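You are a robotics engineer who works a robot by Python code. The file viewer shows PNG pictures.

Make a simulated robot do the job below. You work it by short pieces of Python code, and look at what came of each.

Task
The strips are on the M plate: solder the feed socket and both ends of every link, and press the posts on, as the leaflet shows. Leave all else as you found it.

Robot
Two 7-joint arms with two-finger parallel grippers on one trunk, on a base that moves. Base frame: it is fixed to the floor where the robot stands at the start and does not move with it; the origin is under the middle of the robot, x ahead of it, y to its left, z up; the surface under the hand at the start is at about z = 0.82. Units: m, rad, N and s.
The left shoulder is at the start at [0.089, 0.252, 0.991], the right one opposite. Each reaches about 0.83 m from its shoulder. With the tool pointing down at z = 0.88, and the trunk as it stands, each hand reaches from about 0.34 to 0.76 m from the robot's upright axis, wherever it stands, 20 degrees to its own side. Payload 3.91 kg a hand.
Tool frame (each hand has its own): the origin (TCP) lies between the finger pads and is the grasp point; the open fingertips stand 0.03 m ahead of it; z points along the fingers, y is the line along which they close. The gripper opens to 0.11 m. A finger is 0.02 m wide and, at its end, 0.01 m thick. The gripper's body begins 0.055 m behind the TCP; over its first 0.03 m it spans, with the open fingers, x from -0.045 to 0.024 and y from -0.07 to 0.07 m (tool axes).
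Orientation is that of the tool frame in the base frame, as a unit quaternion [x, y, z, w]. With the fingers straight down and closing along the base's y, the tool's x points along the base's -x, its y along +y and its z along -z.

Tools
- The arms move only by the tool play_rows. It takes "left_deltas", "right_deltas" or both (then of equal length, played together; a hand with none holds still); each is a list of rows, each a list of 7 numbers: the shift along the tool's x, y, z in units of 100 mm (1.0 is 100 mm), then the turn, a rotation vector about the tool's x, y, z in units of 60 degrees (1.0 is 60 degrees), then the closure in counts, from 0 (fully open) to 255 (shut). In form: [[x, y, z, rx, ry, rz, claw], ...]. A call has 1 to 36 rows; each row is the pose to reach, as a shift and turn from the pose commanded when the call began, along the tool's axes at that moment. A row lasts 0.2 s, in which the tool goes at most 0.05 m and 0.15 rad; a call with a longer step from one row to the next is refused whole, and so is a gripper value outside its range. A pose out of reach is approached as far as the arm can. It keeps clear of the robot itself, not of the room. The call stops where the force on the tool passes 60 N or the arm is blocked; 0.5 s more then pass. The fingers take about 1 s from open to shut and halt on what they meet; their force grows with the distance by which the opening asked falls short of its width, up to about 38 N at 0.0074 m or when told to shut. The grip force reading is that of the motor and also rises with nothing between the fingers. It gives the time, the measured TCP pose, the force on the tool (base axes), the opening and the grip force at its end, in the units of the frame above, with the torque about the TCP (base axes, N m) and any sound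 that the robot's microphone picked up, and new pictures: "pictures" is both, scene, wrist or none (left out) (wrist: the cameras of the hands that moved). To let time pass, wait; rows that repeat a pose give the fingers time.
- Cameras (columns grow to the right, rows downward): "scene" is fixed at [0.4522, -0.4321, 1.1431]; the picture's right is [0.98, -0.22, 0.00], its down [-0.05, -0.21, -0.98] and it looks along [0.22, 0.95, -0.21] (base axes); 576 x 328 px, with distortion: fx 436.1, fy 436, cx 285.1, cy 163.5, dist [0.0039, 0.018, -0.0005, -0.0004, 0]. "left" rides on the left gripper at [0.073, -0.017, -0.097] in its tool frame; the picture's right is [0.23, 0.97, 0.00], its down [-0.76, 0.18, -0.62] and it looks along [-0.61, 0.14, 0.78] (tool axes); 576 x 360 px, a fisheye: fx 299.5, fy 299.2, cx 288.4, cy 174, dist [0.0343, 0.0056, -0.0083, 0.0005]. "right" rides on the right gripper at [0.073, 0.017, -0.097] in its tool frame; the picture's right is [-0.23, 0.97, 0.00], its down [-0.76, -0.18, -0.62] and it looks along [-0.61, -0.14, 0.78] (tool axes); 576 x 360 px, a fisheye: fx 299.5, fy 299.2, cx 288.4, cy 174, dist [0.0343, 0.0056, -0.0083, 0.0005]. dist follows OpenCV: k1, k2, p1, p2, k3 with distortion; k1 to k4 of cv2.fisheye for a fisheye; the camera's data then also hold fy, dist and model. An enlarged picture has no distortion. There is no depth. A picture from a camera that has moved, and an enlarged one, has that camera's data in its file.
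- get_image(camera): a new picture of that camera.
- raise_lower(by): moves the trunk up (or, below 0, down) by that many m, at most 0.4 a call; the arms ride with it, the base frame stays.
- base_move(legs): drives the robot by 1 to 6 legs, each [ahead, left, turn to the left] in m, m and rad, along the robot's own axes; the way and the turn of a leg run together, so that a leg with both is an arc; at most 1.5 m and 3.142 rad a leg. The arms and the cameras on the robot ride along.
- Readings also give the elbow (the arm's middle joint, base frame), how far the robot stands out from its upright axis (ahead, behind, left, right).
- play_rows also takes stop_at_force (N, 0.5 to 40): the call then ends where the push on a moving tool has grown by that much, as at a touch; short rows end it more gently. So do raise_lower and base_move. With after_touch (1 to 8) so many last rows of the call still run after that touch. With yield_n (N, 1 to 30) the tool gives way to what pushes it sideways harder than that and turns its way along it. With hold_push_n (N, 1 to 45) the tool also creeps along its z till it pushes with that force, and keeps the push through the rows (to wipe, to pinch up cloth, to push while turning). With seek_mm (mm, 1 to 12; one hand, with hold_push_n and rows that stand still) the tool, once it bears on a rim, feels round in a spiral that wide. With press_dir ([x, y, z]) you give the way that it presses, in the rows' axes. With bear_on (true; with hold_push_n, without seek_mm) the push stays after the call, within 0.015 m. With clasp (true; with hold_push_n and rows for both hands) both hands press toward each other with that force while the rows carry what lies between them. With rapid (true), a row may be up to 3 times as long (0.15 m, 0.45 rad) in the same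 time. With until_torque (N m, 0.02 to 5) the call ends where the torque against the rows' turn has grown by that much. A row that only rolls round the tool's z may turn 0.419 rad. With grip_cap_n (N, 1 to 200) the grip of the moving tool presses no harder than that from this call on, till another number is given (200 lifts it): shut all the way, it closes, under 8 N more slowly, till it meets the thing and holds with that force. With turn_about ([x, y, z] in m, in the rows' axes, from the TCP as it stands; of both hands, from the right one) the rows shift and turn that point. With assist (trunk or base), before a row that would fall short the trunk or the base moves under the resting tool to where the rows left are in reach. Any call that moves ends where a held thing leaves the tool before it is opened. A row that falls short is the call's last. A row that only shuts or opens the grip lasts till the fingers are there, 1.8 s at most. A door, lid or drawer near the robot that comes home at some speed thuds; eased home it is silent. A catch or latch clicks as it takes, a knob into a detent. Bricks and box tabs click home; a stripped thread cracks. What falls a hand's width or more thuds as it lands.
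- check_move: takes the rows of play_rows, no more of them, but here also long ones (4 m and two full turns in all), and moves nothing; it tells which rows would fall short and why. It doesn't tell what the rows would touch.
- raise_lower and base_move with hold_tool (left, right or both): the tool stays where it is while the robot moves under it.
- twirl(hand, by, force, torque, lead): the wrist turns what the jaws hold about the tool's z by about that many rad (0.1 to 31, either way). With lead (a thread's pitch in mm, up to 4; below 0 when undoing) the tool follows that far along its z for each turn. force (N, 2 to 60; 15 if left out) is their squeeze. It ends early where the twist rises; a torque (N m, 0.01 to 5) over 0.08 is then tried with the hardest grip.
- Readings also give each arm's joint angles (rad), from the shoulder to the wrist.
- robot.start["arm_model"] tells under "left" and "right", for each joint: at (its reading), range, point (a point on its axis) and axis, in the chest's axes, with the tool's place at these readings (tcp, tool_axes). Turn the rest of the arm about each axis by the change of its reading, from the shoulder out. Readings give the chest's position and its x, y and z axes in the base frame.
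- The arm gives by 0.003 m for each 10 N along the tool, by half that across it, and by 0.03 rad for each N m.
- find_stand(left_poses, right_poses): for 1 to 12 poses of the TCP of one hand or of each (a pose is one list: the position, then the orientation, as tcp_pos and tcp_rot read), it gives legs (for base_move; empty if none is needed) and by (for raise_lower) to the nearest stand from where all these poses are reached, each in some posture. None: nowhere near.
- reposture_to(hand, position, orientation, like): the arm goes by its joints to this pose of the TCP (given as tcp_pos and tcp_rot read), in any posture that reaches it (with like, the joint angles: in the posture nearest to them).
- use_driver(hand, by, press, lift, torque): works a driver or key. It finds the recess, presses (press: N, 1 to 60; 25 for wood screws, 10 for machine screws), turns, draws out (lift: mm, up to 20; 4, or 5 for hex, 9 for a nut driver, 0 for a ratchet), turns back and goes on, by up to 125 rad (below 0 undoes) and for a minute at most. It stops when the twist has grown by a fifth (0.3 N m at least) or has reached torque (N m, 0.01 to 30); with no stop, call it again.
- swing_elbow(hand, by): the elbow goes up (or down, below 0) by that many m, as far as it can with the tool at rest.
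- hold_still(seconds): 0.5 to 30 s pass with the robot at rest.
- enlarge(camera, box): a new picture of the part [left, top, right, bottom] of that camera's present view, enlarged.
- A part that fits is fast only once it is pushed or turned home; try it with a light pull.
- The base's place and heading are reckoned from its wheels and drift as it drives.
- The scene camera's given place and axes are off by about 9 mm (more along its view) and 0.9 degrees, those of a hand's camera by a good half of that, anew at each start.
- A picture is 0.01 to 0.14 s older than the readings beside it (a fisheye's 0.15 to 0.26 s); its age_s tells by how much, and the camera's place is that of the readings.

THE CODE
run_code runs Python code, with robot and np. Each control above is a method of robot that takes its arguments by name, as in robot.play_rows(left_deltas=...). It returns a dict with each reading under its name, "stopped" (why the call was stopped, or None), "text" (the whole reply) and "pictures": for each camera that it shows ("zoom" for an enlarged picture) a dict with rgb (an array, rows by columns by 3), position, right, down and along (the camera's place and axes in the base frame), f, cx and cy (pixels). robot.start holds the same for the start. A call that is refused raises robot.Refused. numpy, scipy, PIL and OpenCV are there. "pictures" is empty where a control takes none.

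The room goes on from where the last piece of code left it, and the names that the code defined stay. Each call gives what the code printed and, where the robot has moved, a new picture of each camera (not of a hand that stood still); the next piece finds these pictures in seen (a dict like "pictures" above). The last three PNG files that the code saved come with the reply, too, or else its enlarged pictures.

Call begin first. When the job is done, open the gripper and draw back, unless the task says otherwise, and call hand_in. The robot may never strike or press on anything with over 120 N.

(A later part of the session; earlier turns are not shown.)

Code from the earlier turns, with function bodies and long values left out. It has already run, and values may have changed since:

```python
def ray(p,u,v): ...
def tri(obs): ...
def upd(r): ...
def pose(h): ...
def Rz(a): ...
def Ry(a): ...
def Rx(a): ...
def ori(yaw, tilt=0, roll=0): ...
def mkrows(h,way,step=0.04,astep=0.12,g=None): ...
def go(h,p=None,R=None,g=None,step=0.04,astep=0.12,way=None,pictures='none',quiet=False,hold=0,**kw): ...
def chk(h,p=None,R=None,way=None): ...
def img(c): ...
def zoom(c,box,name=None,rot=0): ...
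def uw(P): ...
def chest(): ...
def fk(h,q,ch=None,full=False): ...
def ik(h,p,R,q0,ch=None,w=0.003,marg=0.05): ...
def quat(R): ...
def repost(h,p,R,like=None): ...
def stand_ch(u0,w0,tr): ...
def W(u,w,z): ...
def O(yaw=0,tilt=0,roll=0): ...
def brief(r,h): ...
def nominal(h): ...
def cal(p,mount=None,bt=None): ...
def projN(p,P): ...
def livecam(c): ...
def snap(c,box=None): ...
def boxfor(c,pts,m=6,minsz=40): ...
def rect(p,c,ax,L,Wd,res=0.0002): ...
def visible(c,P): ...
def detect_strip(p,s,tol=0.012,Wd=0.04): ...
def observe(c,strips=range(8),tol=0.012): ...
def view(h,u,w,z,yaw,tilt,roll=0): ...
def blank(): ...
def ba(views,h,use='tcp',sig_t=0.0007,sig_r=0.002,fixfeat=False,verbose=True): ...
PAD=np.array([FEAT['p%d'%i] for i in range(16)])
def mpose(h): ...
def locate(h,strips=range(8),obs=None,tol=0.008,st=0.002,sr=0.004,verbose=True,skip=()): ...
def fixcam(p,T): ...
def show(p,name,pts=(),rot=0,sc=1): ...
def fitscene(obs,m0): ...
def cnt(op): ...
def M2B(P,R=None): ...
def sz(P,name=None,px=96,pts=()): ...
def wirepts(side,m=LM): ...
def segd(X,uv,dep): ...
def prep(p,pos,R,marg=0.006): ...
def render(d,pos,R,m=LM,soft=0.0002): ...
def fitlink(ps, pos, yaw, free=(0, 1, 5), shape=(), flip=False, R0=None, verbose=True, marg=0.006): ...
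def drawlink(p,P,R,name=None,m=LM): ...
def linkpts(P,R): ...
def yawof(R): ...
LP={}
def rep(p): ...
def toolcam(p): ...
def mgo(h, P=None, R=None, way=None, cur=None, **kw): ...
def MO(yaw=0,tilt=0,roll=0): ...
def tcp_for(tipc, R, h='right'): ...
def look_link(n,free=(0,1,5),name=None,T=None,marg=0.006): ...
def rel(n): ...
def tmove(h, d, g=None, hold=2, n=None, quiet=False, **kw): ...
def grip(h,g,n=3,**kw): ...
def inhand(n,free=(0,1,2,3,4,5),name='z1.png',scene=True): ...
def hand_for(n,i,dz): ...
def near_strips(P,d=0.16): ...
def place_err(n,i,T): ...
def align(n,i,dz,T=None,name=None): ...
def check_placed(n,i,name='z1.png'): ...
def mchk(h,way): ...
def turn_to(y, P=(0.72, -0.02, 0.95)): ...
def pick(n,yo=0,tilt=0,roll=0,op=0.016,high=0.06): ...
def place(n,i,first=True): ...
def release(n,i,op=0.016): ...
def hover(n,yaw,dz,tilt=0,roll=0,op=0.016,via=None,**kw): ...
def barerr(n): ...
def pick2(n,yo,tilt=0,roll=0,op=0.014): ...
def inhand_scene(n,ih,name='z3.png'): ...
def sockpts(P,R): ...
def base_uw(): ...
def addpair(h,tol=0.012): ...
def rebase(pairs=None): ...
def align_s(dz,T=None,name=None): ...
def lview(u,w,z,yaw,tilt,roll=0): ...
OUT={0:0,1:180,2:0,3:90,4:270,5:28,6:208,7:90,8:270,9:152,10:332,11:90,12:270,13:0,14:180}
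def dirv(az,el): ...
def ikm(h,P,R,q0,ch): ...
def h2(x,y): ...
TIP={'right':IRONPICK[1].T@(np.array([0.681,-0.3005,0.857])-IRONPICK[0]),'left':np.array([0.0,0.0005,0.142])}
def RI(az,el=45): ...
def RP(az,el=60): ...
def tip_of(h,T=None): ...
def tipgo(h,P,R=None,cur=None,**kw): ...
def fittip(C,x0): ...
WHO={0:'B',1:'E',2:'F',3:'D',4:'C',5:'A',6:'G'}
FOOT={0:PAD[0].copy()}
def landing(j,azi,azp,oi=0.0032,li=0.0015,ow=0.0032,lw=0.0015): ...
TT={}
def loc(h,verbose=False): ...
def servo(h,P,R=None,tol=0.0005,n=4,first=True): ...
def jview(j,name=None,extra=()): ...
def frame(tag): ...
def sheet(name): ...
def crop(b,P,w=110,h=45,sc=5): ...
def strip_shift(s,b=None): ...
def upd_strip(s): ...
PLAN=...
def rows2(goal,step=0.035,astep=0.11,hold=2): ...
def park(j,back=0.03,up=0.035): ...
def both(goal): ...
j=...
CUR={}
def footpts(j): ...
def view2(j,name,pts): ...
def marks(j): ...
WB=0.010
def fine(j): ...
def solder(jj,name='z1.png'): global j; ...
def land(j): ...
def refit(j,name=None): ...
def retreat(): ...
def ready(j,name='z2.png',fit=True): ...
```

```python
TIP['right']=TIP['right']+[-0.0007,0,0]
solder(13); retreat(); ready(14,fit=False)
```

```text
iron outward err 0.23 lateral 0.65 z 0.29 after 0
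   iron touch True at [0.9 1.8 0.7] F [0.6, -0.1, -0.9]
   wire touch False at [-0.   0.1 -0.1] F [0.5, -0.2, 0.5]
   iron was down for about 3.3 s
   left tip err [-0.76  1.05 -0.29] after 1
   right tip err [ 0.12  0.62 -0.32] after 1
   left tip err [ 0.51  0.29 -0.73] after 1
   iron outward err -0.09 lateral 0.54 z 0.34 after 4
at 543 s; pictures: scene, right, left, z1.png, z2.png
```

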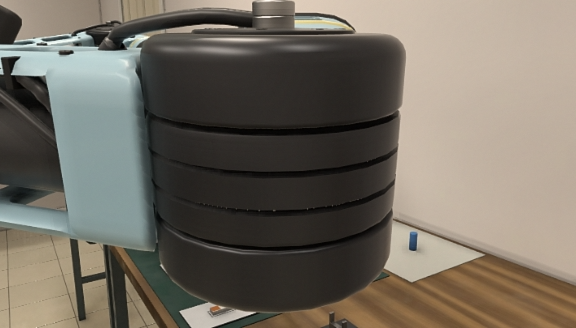

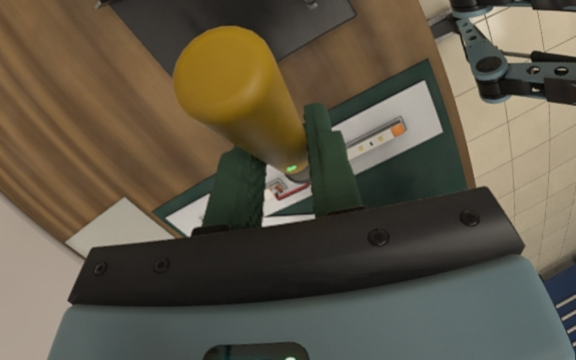

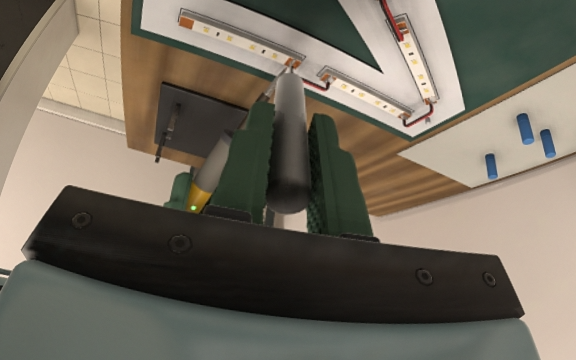

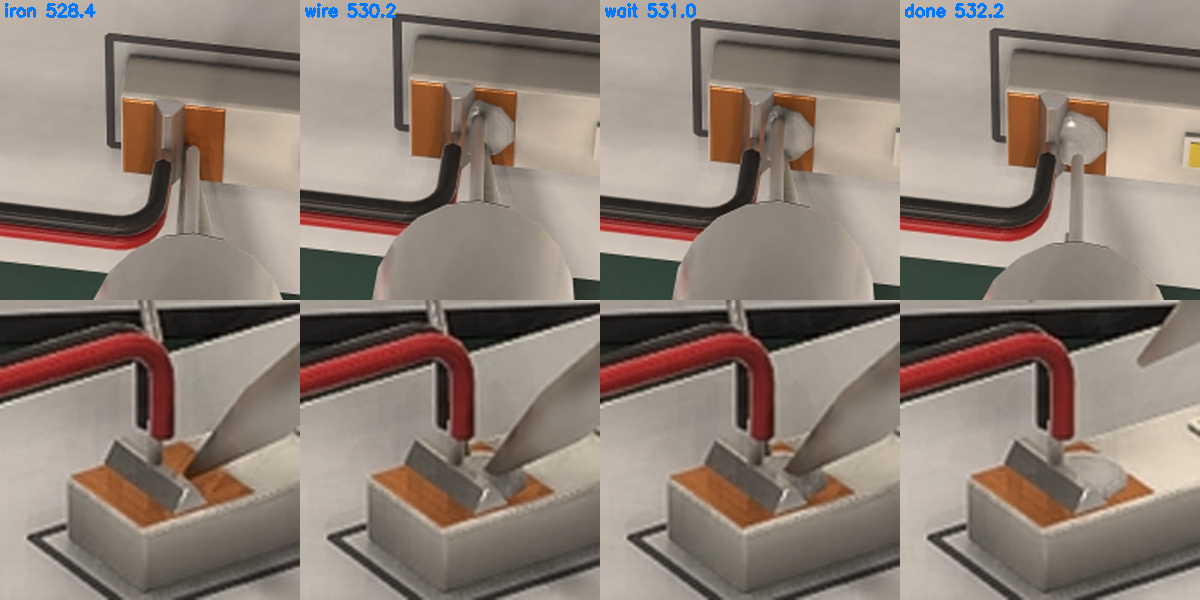

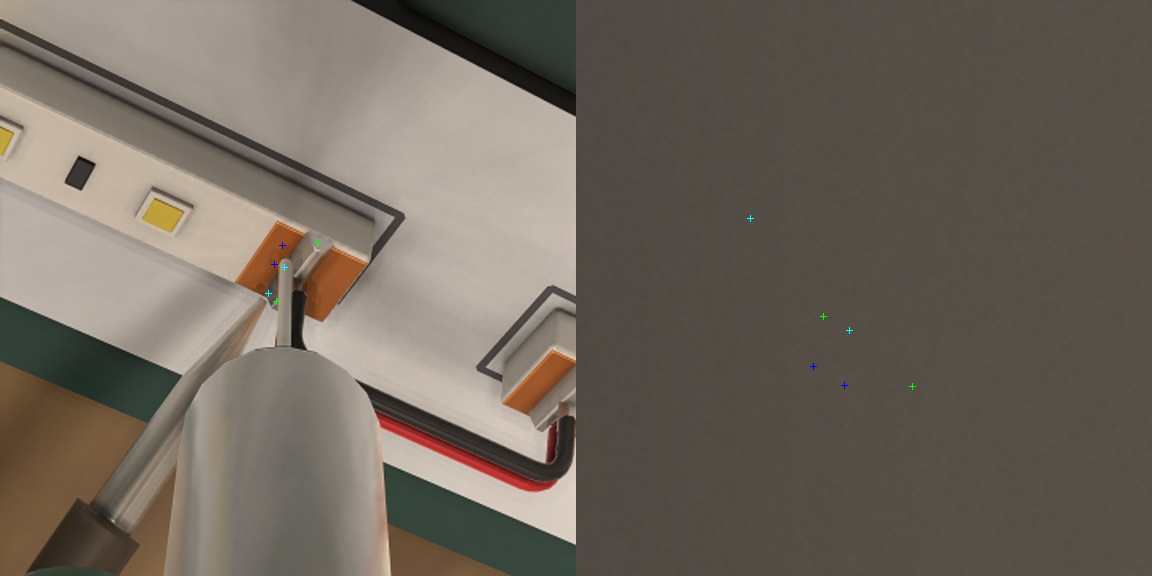

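```python
solder(14); retreat(); ready(8,fit=False)
```

```text
iron outward err -0.09 lateral 0.55 z 0.36 after 0
   iron touch False at [ 0.7 -0.1  0.1] F [-0.3, 0.0, -1.1]
   wire touch False at [ 1.4 -0.7  0.4] F [-0.7, -0.5, -1.1]
   iron was down for about 3.7 s
   left tip err [-0.43  0.48  0.82] after 1
   right tip err [-0.33 -0.89 -0.21] after 2
   left tip err [ 0.41  0.02 -0.08] after 1
   iron outward err 0.54 lateral 0.07 z -0.40 after 1
at 559 s; pictures: scene, right, left, z1.png, z2.png
```

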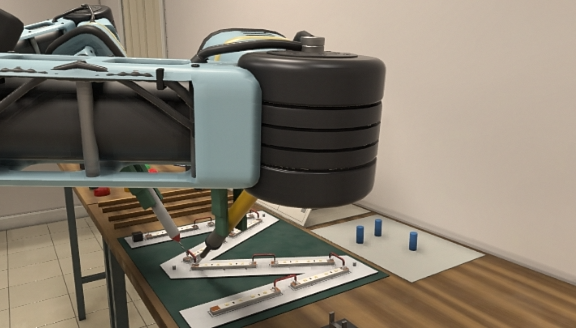

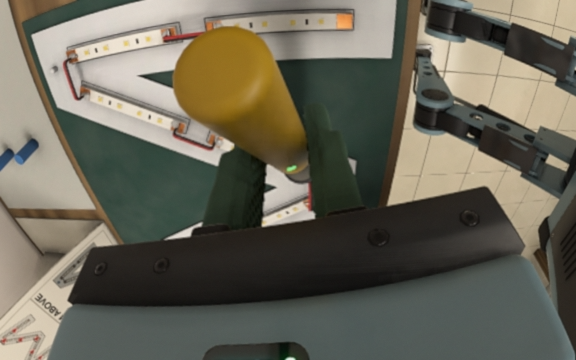

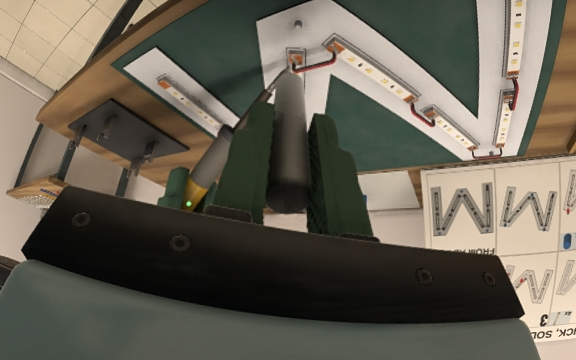

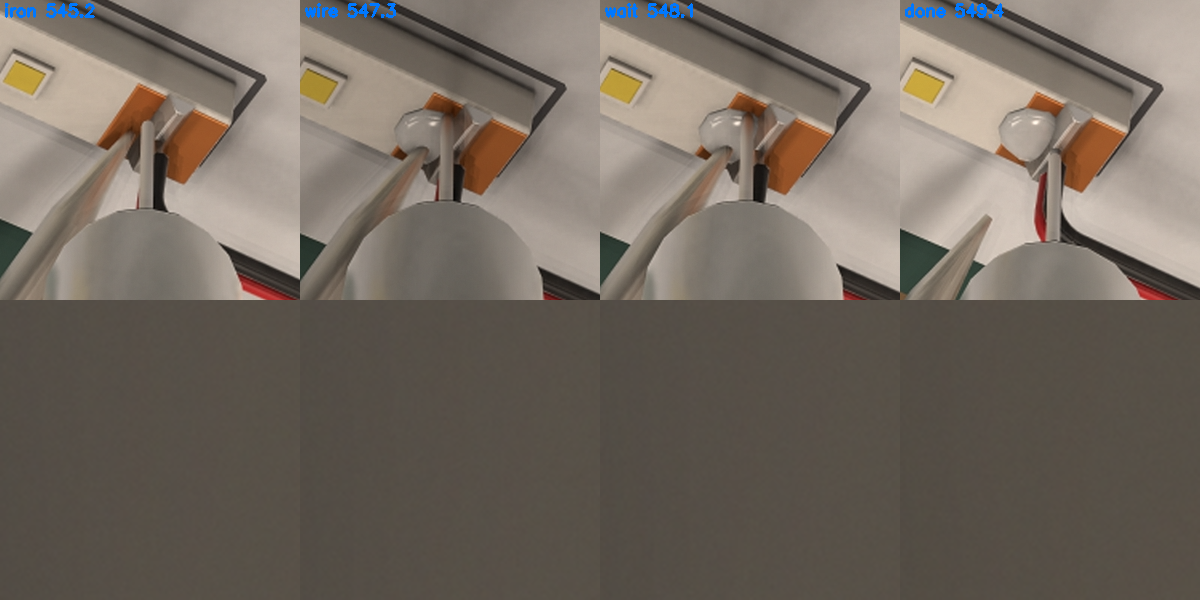

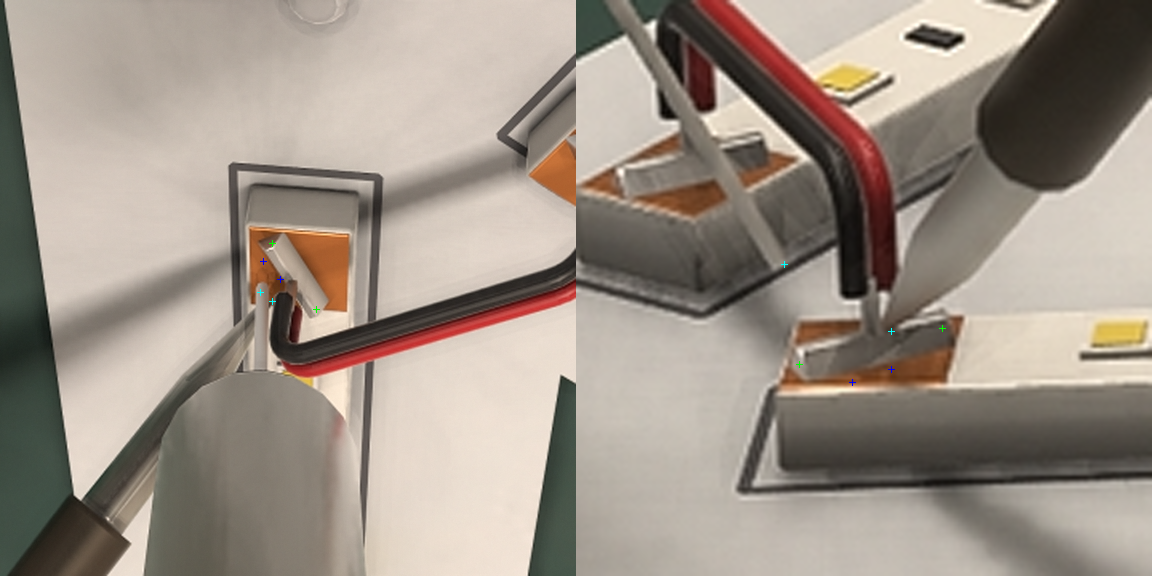

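```python
def solder(jj,name='z1.png'):
    global j; j=jj
    azi,azp=PLAN[j]; Pi,Pw=land(j); e=fine(j); d=0.0035+e[2]+0.003
    t,R=mpose('right'); n=int(round(d/0.0005)); v=R.T@np.array([0,0,-d])
    r=upd(robot.play_rows(right_deltas=[[float(x) for x in v*(i+1)/n/0.1]+[0,0,0,255] for i in range(n)],stop_at_force=1.5,pictures='none'))
    t0=r['t']; print('   iron touch',r['stopped'] is not None,'at',np.round((tip_of('right')-Pi)*1000,1),'F',r['right_ft_force']); frame('iron')
    t,R=mpose('left'); v=R.T@(Pw-tip_of('left',TT['left'])); L=np.linalg.norm(v); u=v/L
    ds=[(L-0.002)*(i+1)/3 for i in range(3)]+[L-0.002+0.0005*(i+1) for i in range(5)]
    r=upd(robot.play_rows(left_deltas=[[float(x) for x in u*s/0.1]+[0,0,0,255] for s in ds],stop_at_force=1.5,pictures='none'))
    print('   wire touch',r['stopped'] is not None,'at',np.round((tip_of('left')-Pw)*1000,1),'F',r['left_ft_force']); frame('wire')
    r=upd(robot.hold_still(seconds=0.8)); frame('wait')
    tmove('left',dirv(azp,60)*0.014,hold=0,quiet=True)
    r=tmove('right',dirv(azi,60)*0.016,hold=1,quiet=True); print('   iron was down for about %.1f s'%(r['t']-t0-0.5))
    loc('left'); frame('done'); sheet(name)
solder(8); retreat(); ready(7,fit=False)
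```

```text
iron outward err 0.54 lateral 0.07 z -0.39 after 0
   iron touch True at [ 0.7  0.2 -1.1] F [-0.1, 0.2, -1.0]
   wire touch True at [ 1.1 -0.8  0.2] F [0.3, 0.2, 0.6]
   iron was down for about 4.2 s
   left tip err [ 0.39  0.62 -0.74] after 2
   right tip err [-0.25  0.23 -1.08] after 4
   left tip err [-0.43 -0.13 -0.36] after 0
   iron outward err 0.14 lateral 0.67 z 0.27 after 1
at 579 s; pictures: scene, right, left, z1.png, z2.png
```

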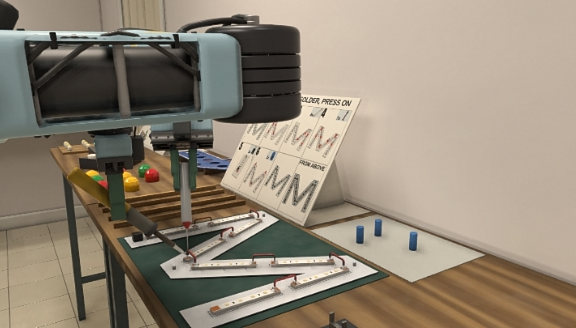

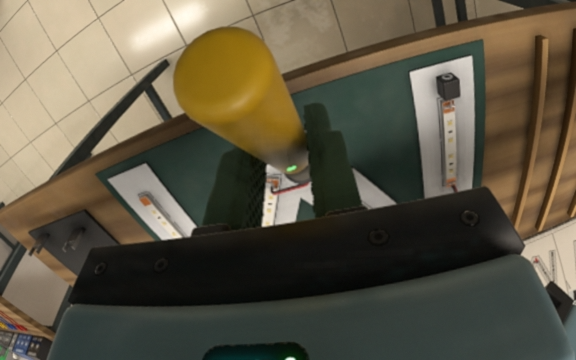

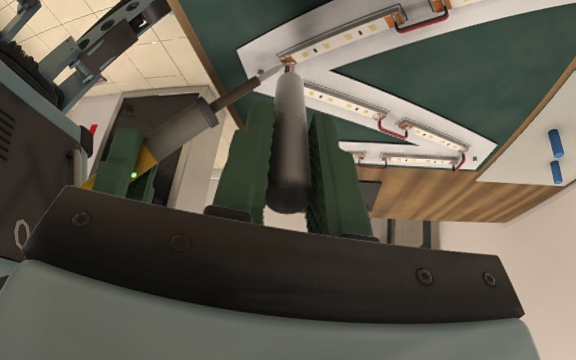

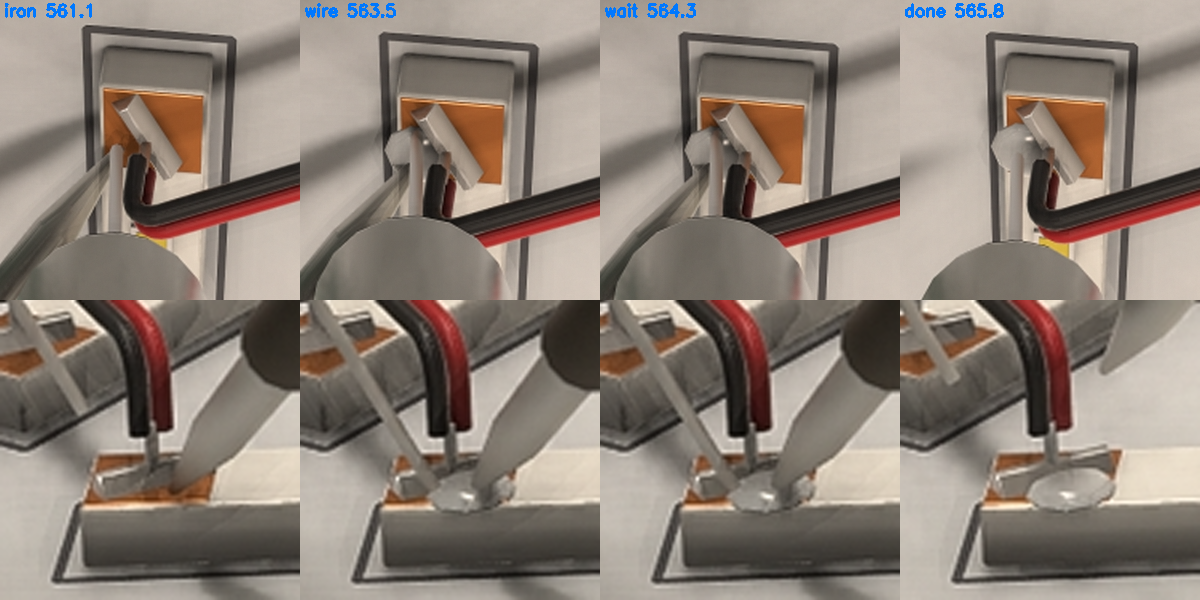

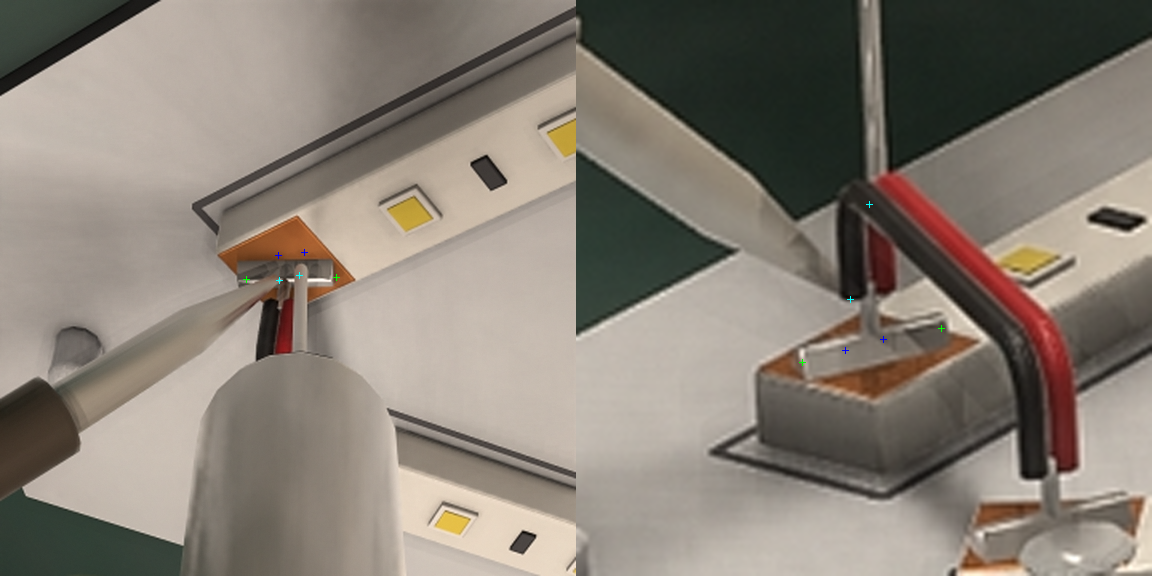

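```python
def fixwire(u,v):
    a=CUR['a']; T=a['T']; o,d=ray(a,u,v); L=np.linalg.norm(TIP['left']); w=o-T[0]
    s=-(w@d)+np.sqrt((w@d)**2-(w@w-L*L)); new=T[1].T@(o+d*s-T[0]); print('   wire tip',new,'shift',np.round((new-TIP['left'])*1000,2)); TIP['left']=new
def rewire(j):
    azi,azp=PLAN[j]; Pi,Pw=land(j); servo('left',Pw+dirv(azp,60)*WB+dirv(OUT[j],0)*0.0005,first=False,tol=0.0006,n=3)
r=tmove('left',[0,0,0.0005],grip_cap_n=200,hold=3)
loc('left'); view2(7,'z3.png',marks(7))
```

```text
left t 579.6 uwz [0.5235 0.1893 0.9594] ytr [-110.    30.     0.1] F [0.  0.6 0. ] open 0.0171 grip 26.1 stop None
at 580 s; pictures: scene, z3.png
```

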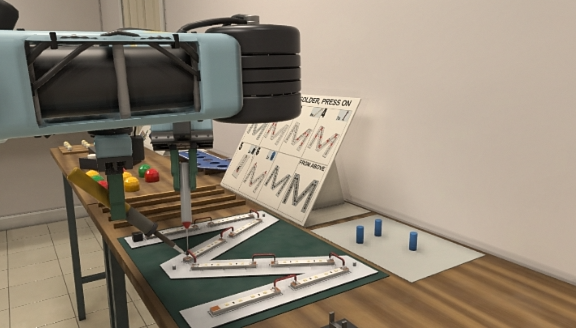

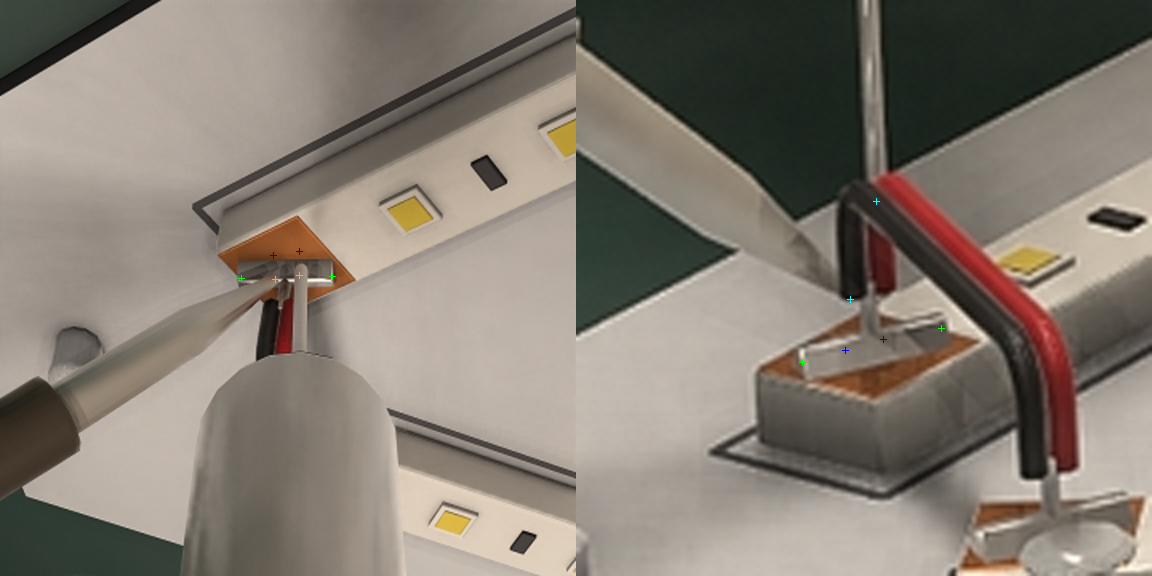

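```python
fixwire(301,265); rewire(7)
solder(7); retreat(); ready(6,fit=False)
```

```text
wire tip [-0.0022  0.0001  0.1407] shift [ 1.11 -0.01  0.02]
   left tip err [0.16 0.38 0.06] after 1
   iron outward err 0.21 lateral 0.62 z 0.30 after 0
   iron touch True at [0.1 0.8 0.5] F [0.9, -0.6, -0.6]
   wire touch True at [ 1.3 -0.3 -0.1] F [0.0, -0.5, -0.2]
   iron was down for about 4.1 s
   left tip err [-0.15  1.33 -0.46] after 1
   right tip err [ 0.48 -0.09  0.27] after 1
   left tip err [-0.06 -0.21  0.35] after 0
   iron outward err 0.60 lateral 0.50 z -0.11 after 1
at 597 s; pictures: scene, right, left, z1.png, z2.png
```

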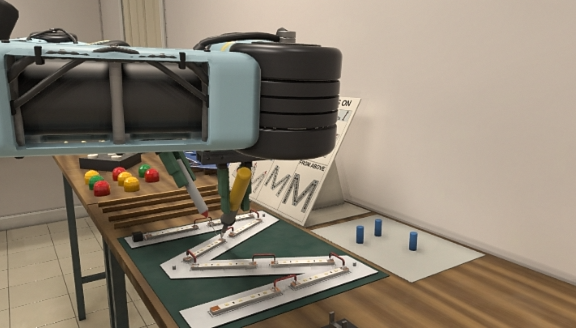

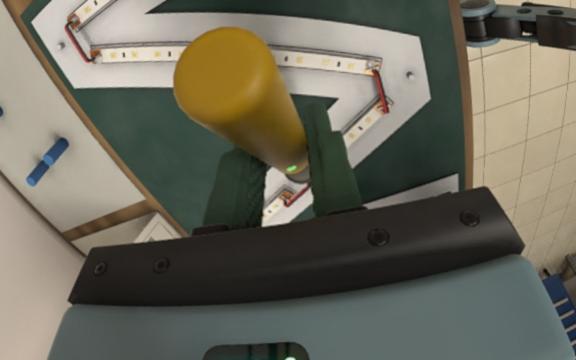

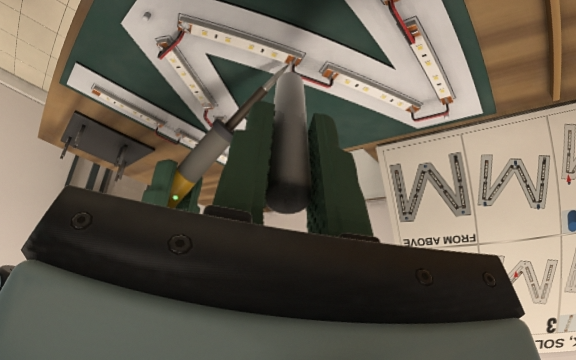

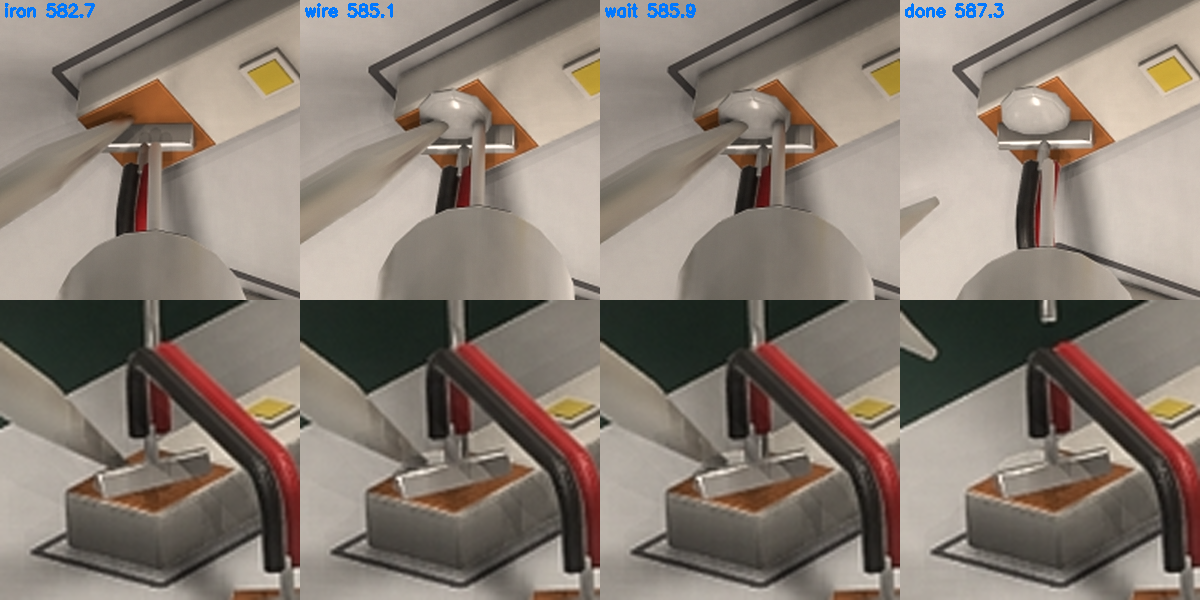

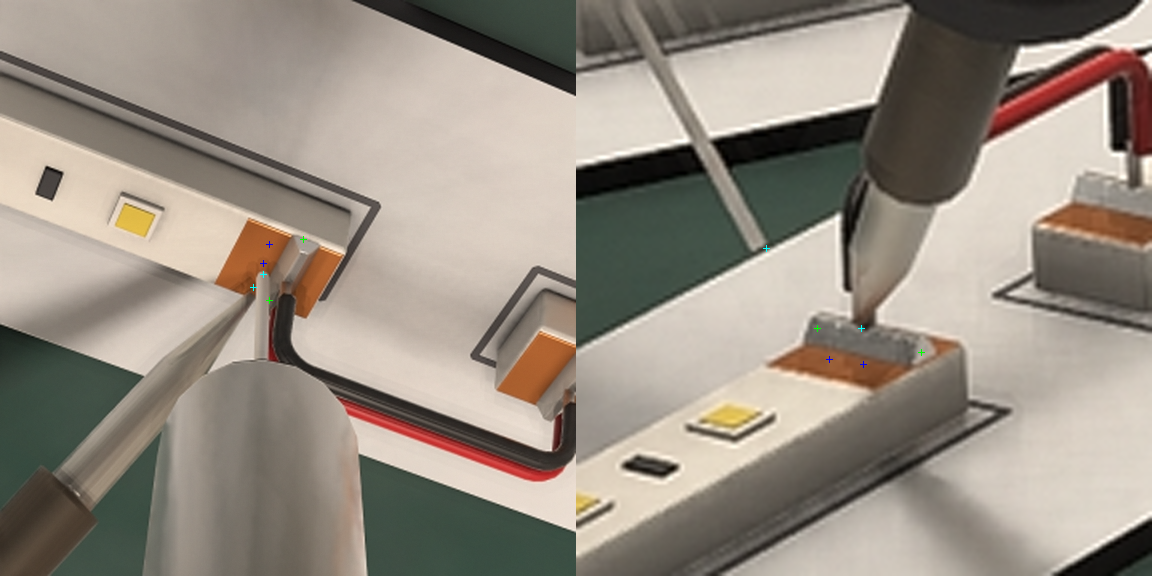

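```python
def fine(j):
    Pi,Pw=land(j); o=dirv(OUT[j],0)
    for k in range(7):
        T=loc('right'); e=tip_of('right',T)-Pi-[0,0,0.0035]; eo=e@o; el=np.linalg.norm((e-o*eo)[:2])
        if (-0.0004<eo<0.00035 and el<0.001 and abs(e[2])<0.0012) or k==6: break
        tmove('right',-e*0.7,quiet=True)
    print('   iron outward err %.2f lateral %.2f z %.2f after %d'%(eo*1000,el*1000,e[2]*1000,k)); return e
solder(6); retreat(); ready(5,fit=False)
```

```text
iron outward err -0.35 lateral 0.97 z 0.31 after 4
   iron touch True at [-0.2  0.   1.4] F [-0.7, -0.3, -0.3]
   wire touch False at [-1.3  1.3 -0.7] F [-0.2, 0.6, -0.3]
   iron was down for about 3.9 s
   left tip err [ 0.07 -0.45 -0.17] after 1
   right tip err [ 0.34 -0.06 -0.31] after 0
   left tip err [-0.25 -0.55 -0.1 ] after 2
   iron outward err -0.00 lateral 0.76 z -0.75 after 1
at 617 s; pictures: scene, right, left, z1.png, z2.png
```

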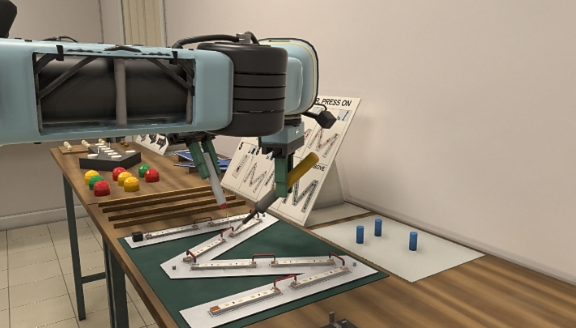

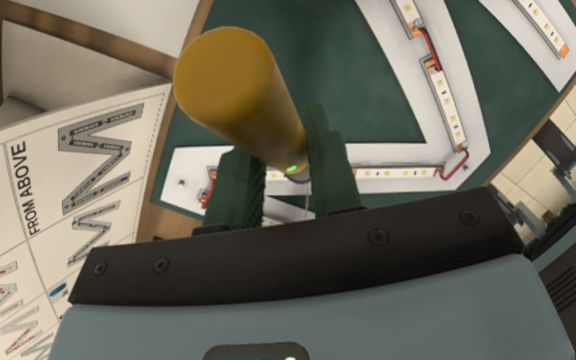

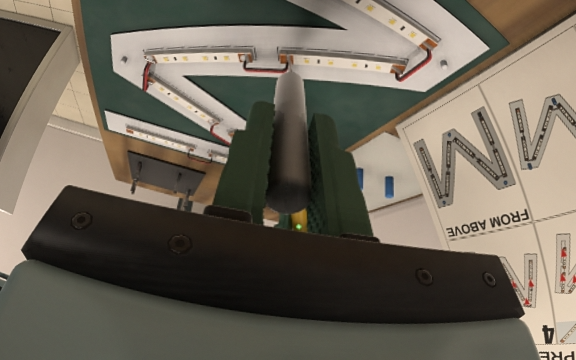

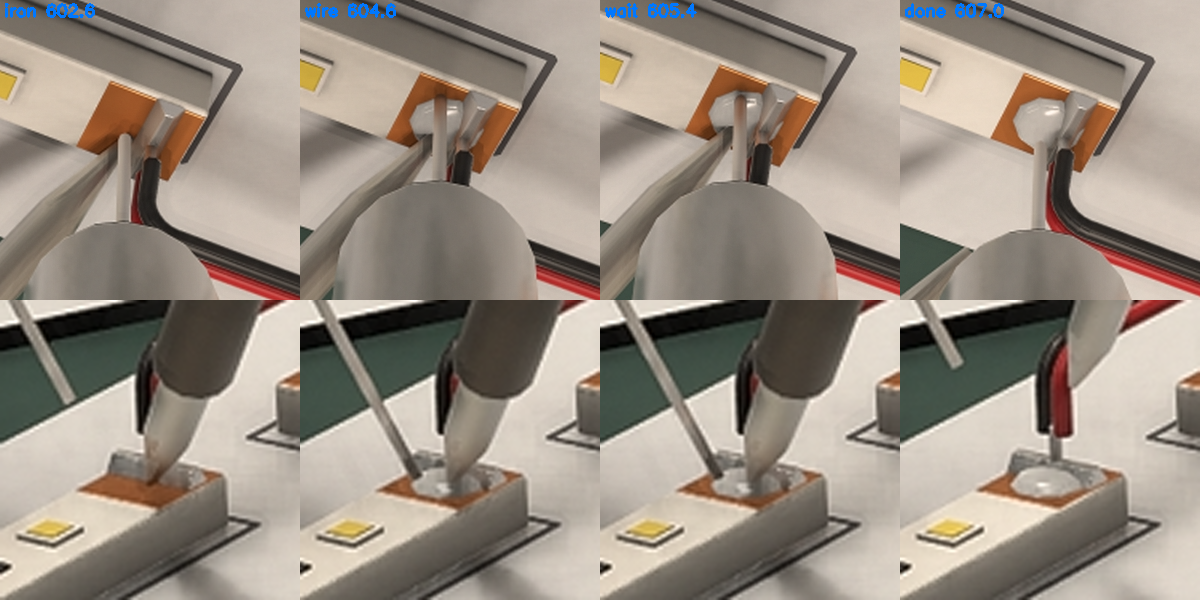

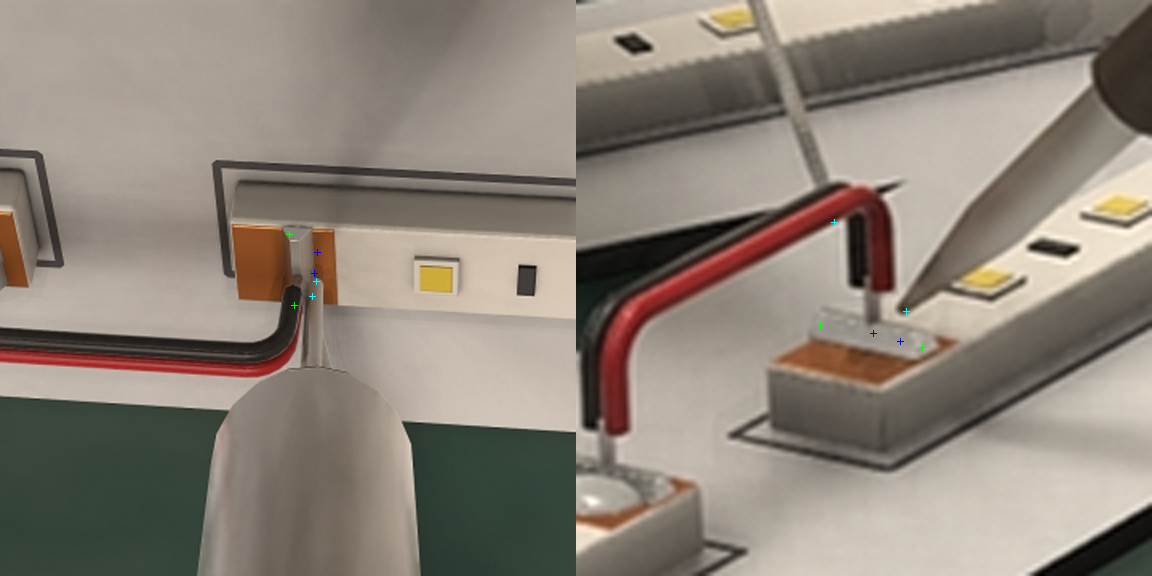

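```python
FOOT[5]=FOOT[5]+dirv(OUT[5],0)*0.0007; rewire(5)
solder(5); retreat(); ready(4,fit=False)
```

```text
left tip err [-0.09 -0.04  0.59] after 2
   iron outward err 0.03 lateral 0.33 z -0.35 after 2
   iron touch True at [-1.   1.9  0.5] F [0.4, -0.3, 0.6]
   wire touch True at [0.7 0.3 0.4] F [0.0, -0.8, 1.3]
   iron was down for about 3.7 s
   left tip err [-0.3  -0.16 -0.38] after 1
   right tip err [-0.09  0.17 -0.62] after 1
   left tip err [ 0.04  0.43 -0.36] after 2
   iron outward err -0.02 lateral 0.06 z 0.14 after 2
at 636 s; pictures: scene, right, left, z1.png, z2.png
```

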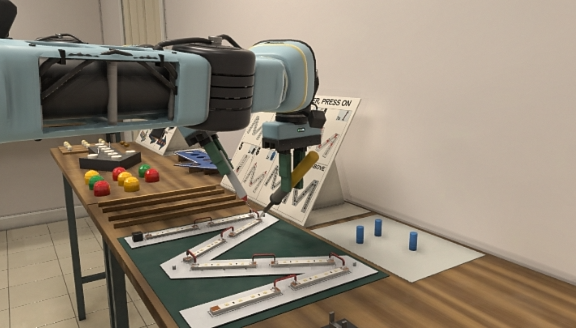

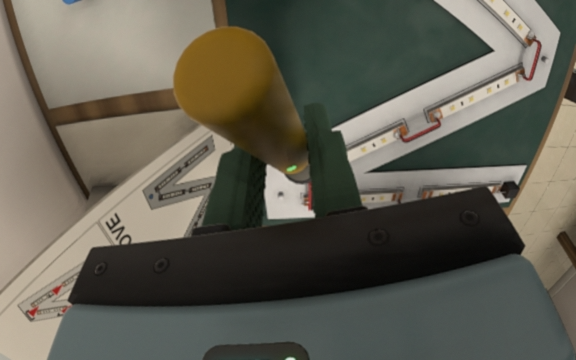

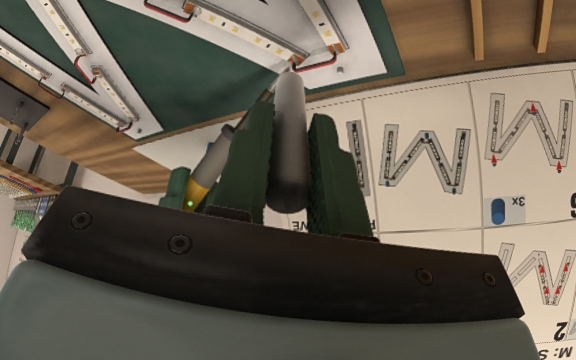

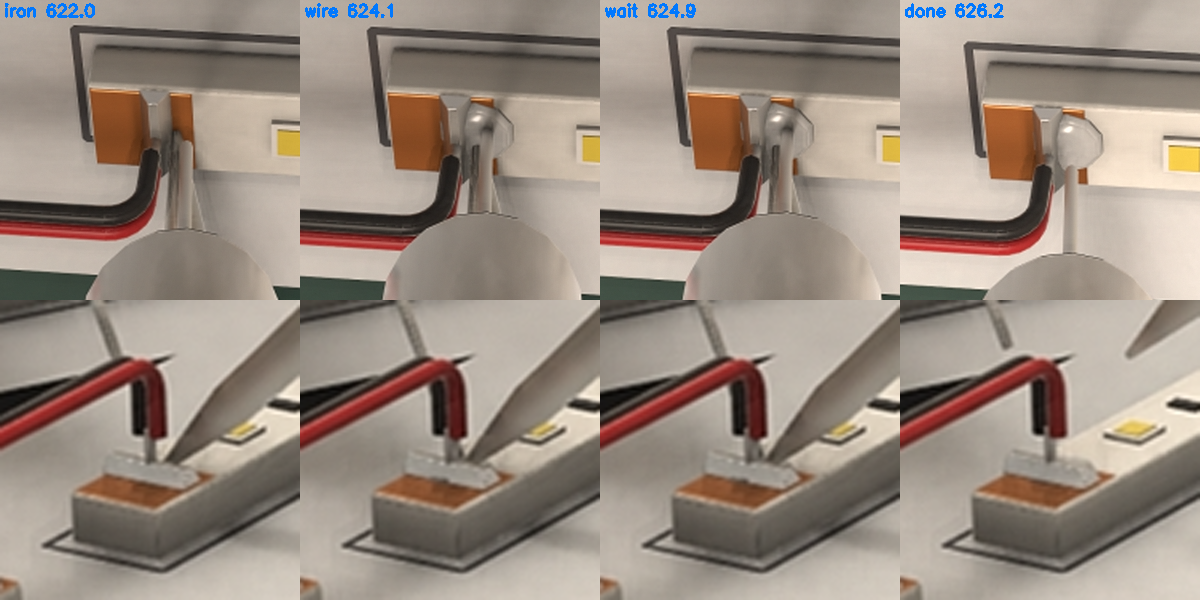

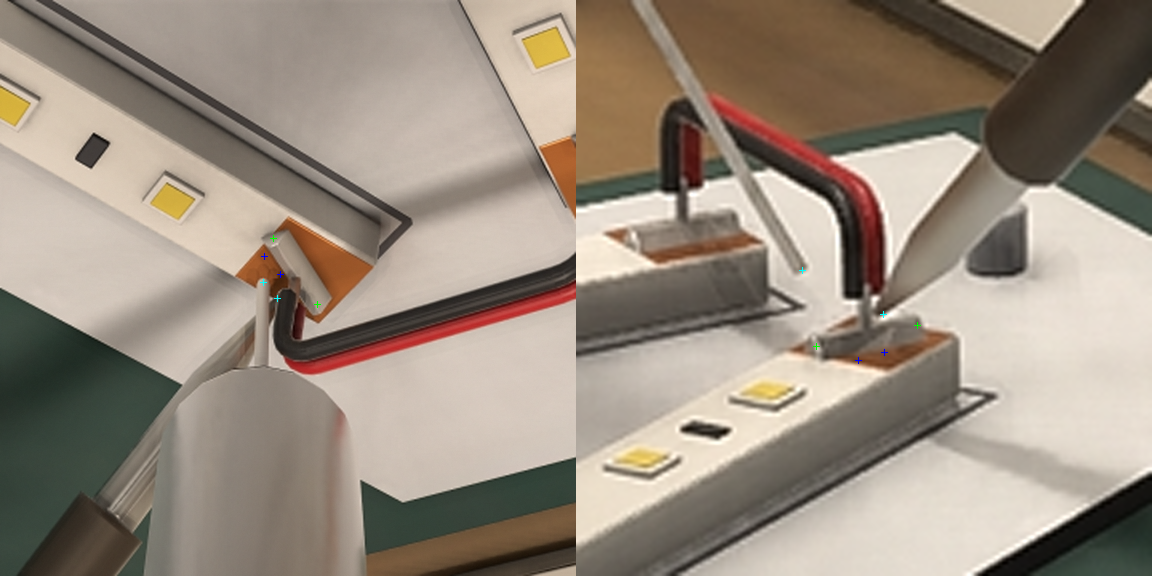

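```python
solder(4); retreat()
for azi,azp in [(172,80),(180,80),(185,80),(172,65),(180,65),(190,90),(200,100)]:
    PLAN[3]=(azi,azp); print(azi,azp,robot.check_move(**rows2(park(3),hold=0))['text'][:150],'|',robot.check_move(**rows2(park(3,0.002,0.002),hold=0))['text'][:150])
```

```text
iron outward err -0.02 lateral 0.07 z 0.14 after 0
   iron touch True at [-2.2  1.2  0.5] F [-0.3, 0.4, -0.6]
   wire touch False at [-0.1  0.1  1.4] F [-0.1, -0.4, -0.1]
   iron was down for about 3.2 s
172 80 right hand would fall short: row 17, 18 (row 17: the arm would meet the robot's body; short by 0.006 m and 0.035 rad; no clear posture reaches the las | right hand would fall short: row 17, 18 (row 17: the arm would meet the robot's body; short by 0.009 m and 0.052 rad; no clear posture reaches the las
180 80 every row is in reach | right hand would fall short: row 16 (row 16: the arm would meet the robot's body; short by 0.009 m and 0.07 rad; no clear posture reaches the last pos
185 80 every row is in reach | every row is in reach
172 65 right hand would fall short: row 17, 18 (row 17: the arm would meet the robot's body; short by 0.006 m and 0.035 rad; no clear posture reaches the las | right hand would fall short: row 17, 18 (row 17: the arm would meet the robot's body; short by 0.009 m and 0.052 rad; no clear posture reaches the las
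180 65 every row is in reach | right hand would fall short: row 16 (row 16: the arm would meet the robot's body; short by 0.009 m and 0.07 rad; no clear posture reaches the last pos
190 90 every row is in reach | every row is in reach
200 100 every row is in reach | every row is in reach
at 644 s; pictures: scene, right, left, z1.png
```

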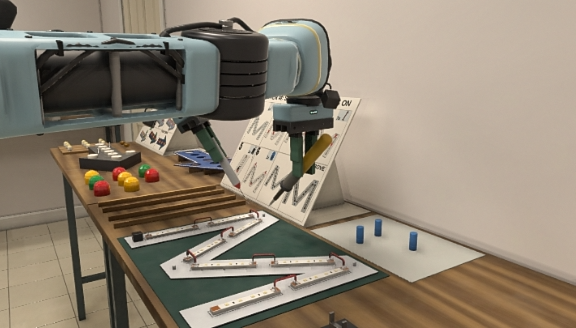

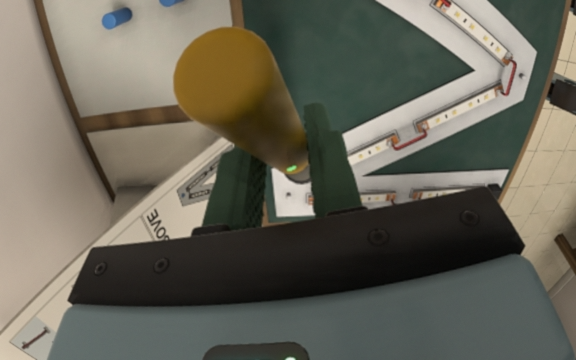

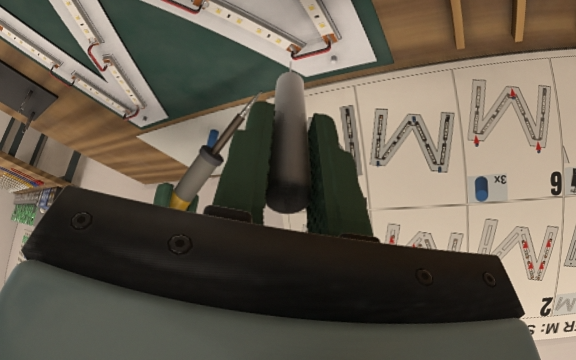

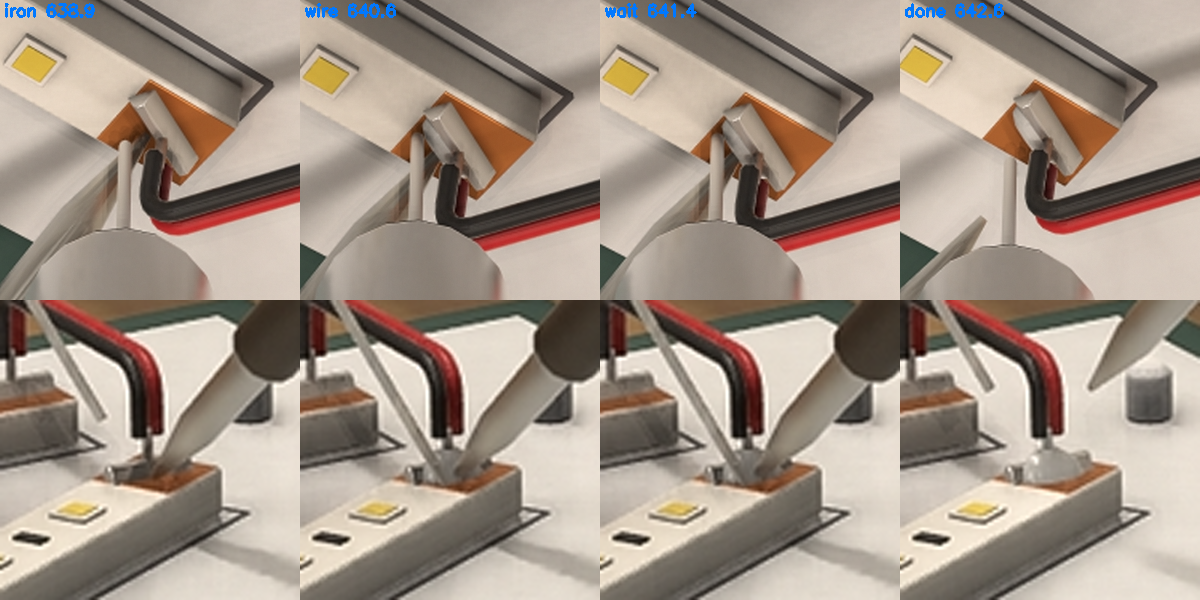

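```python
PLAN[3]=(187,85)
def land(j):
    azi,azp=PLAN[j]
    if j==3: return landing(j,azi,azp,0.0027,0.0018,0.0029,0.0012)
    if j in (4,8,12): return landing(j,azi,azp,0.0023,0.0005,0.0028,0.0025)
    return landing(j,azi,azp,0.0025,0.0012,0.0028,0.0018)
ready(3,fit=False)
```

```text
left tip err [-1.2  -0.45 -0.48] after 2
   right tip err [-0.36 -0.36  0.16] after 1
   left tip err [-0.14  0.31 -0.38] after 1
   iron outward err 0.27 lateral 0.28 z 0.24 after 0
at 653 s; pictures: scene, right, left, z2.png
```

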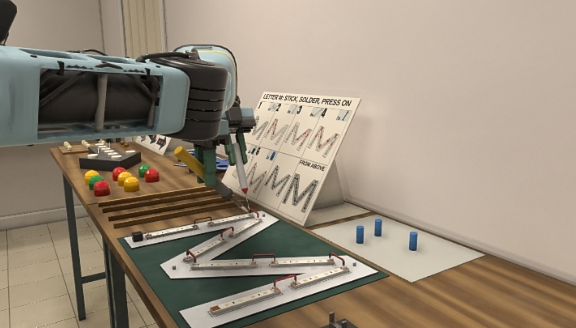

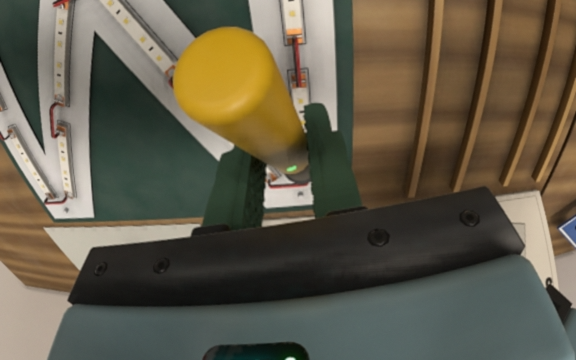

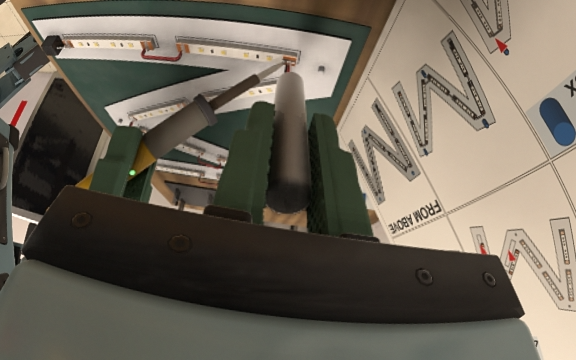

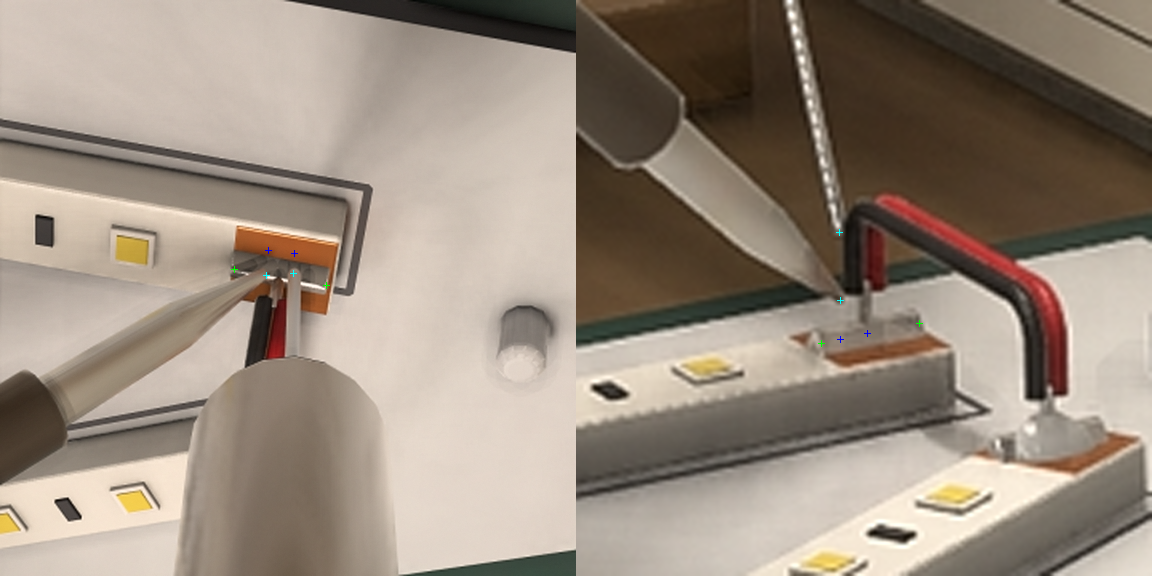

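```python
FOOT[3]=FOOT[3]+dirv(OUT[3],0)*0.0005; fixwire(294,269); rewire(3)
solder(3); retreat(); ready(2,fit=False)
```

```text
wire tip [-0.0017  0.0001  0.1408] shift [ 0.44 -0.03  0.01]
   left tip err [-0.    0.35 -0.72] after 0
   iron outward err -0.22 lateral 0.27 z 0.23 after 0
   iron touch True at [-0.1  1.8 -0.3] F [0.8, -1.3, -0.2]
   wire touch False at [-1.   0.2  0.2] F [-0.3, -1.4, 0.0]
   iron was down for about 3.7 s
   left tip err [0.14 0.3  0.67] after 1
   right tip err [-0.76  0.27 -0.64] after 1
   left tip err [-0.62 -0.26  0.62] after 2
   iron outward err 0.00 lateral 0.03 z -0.35 after 2
at 672 s; pictures: scene, right, left, z1.png, z2.png
```

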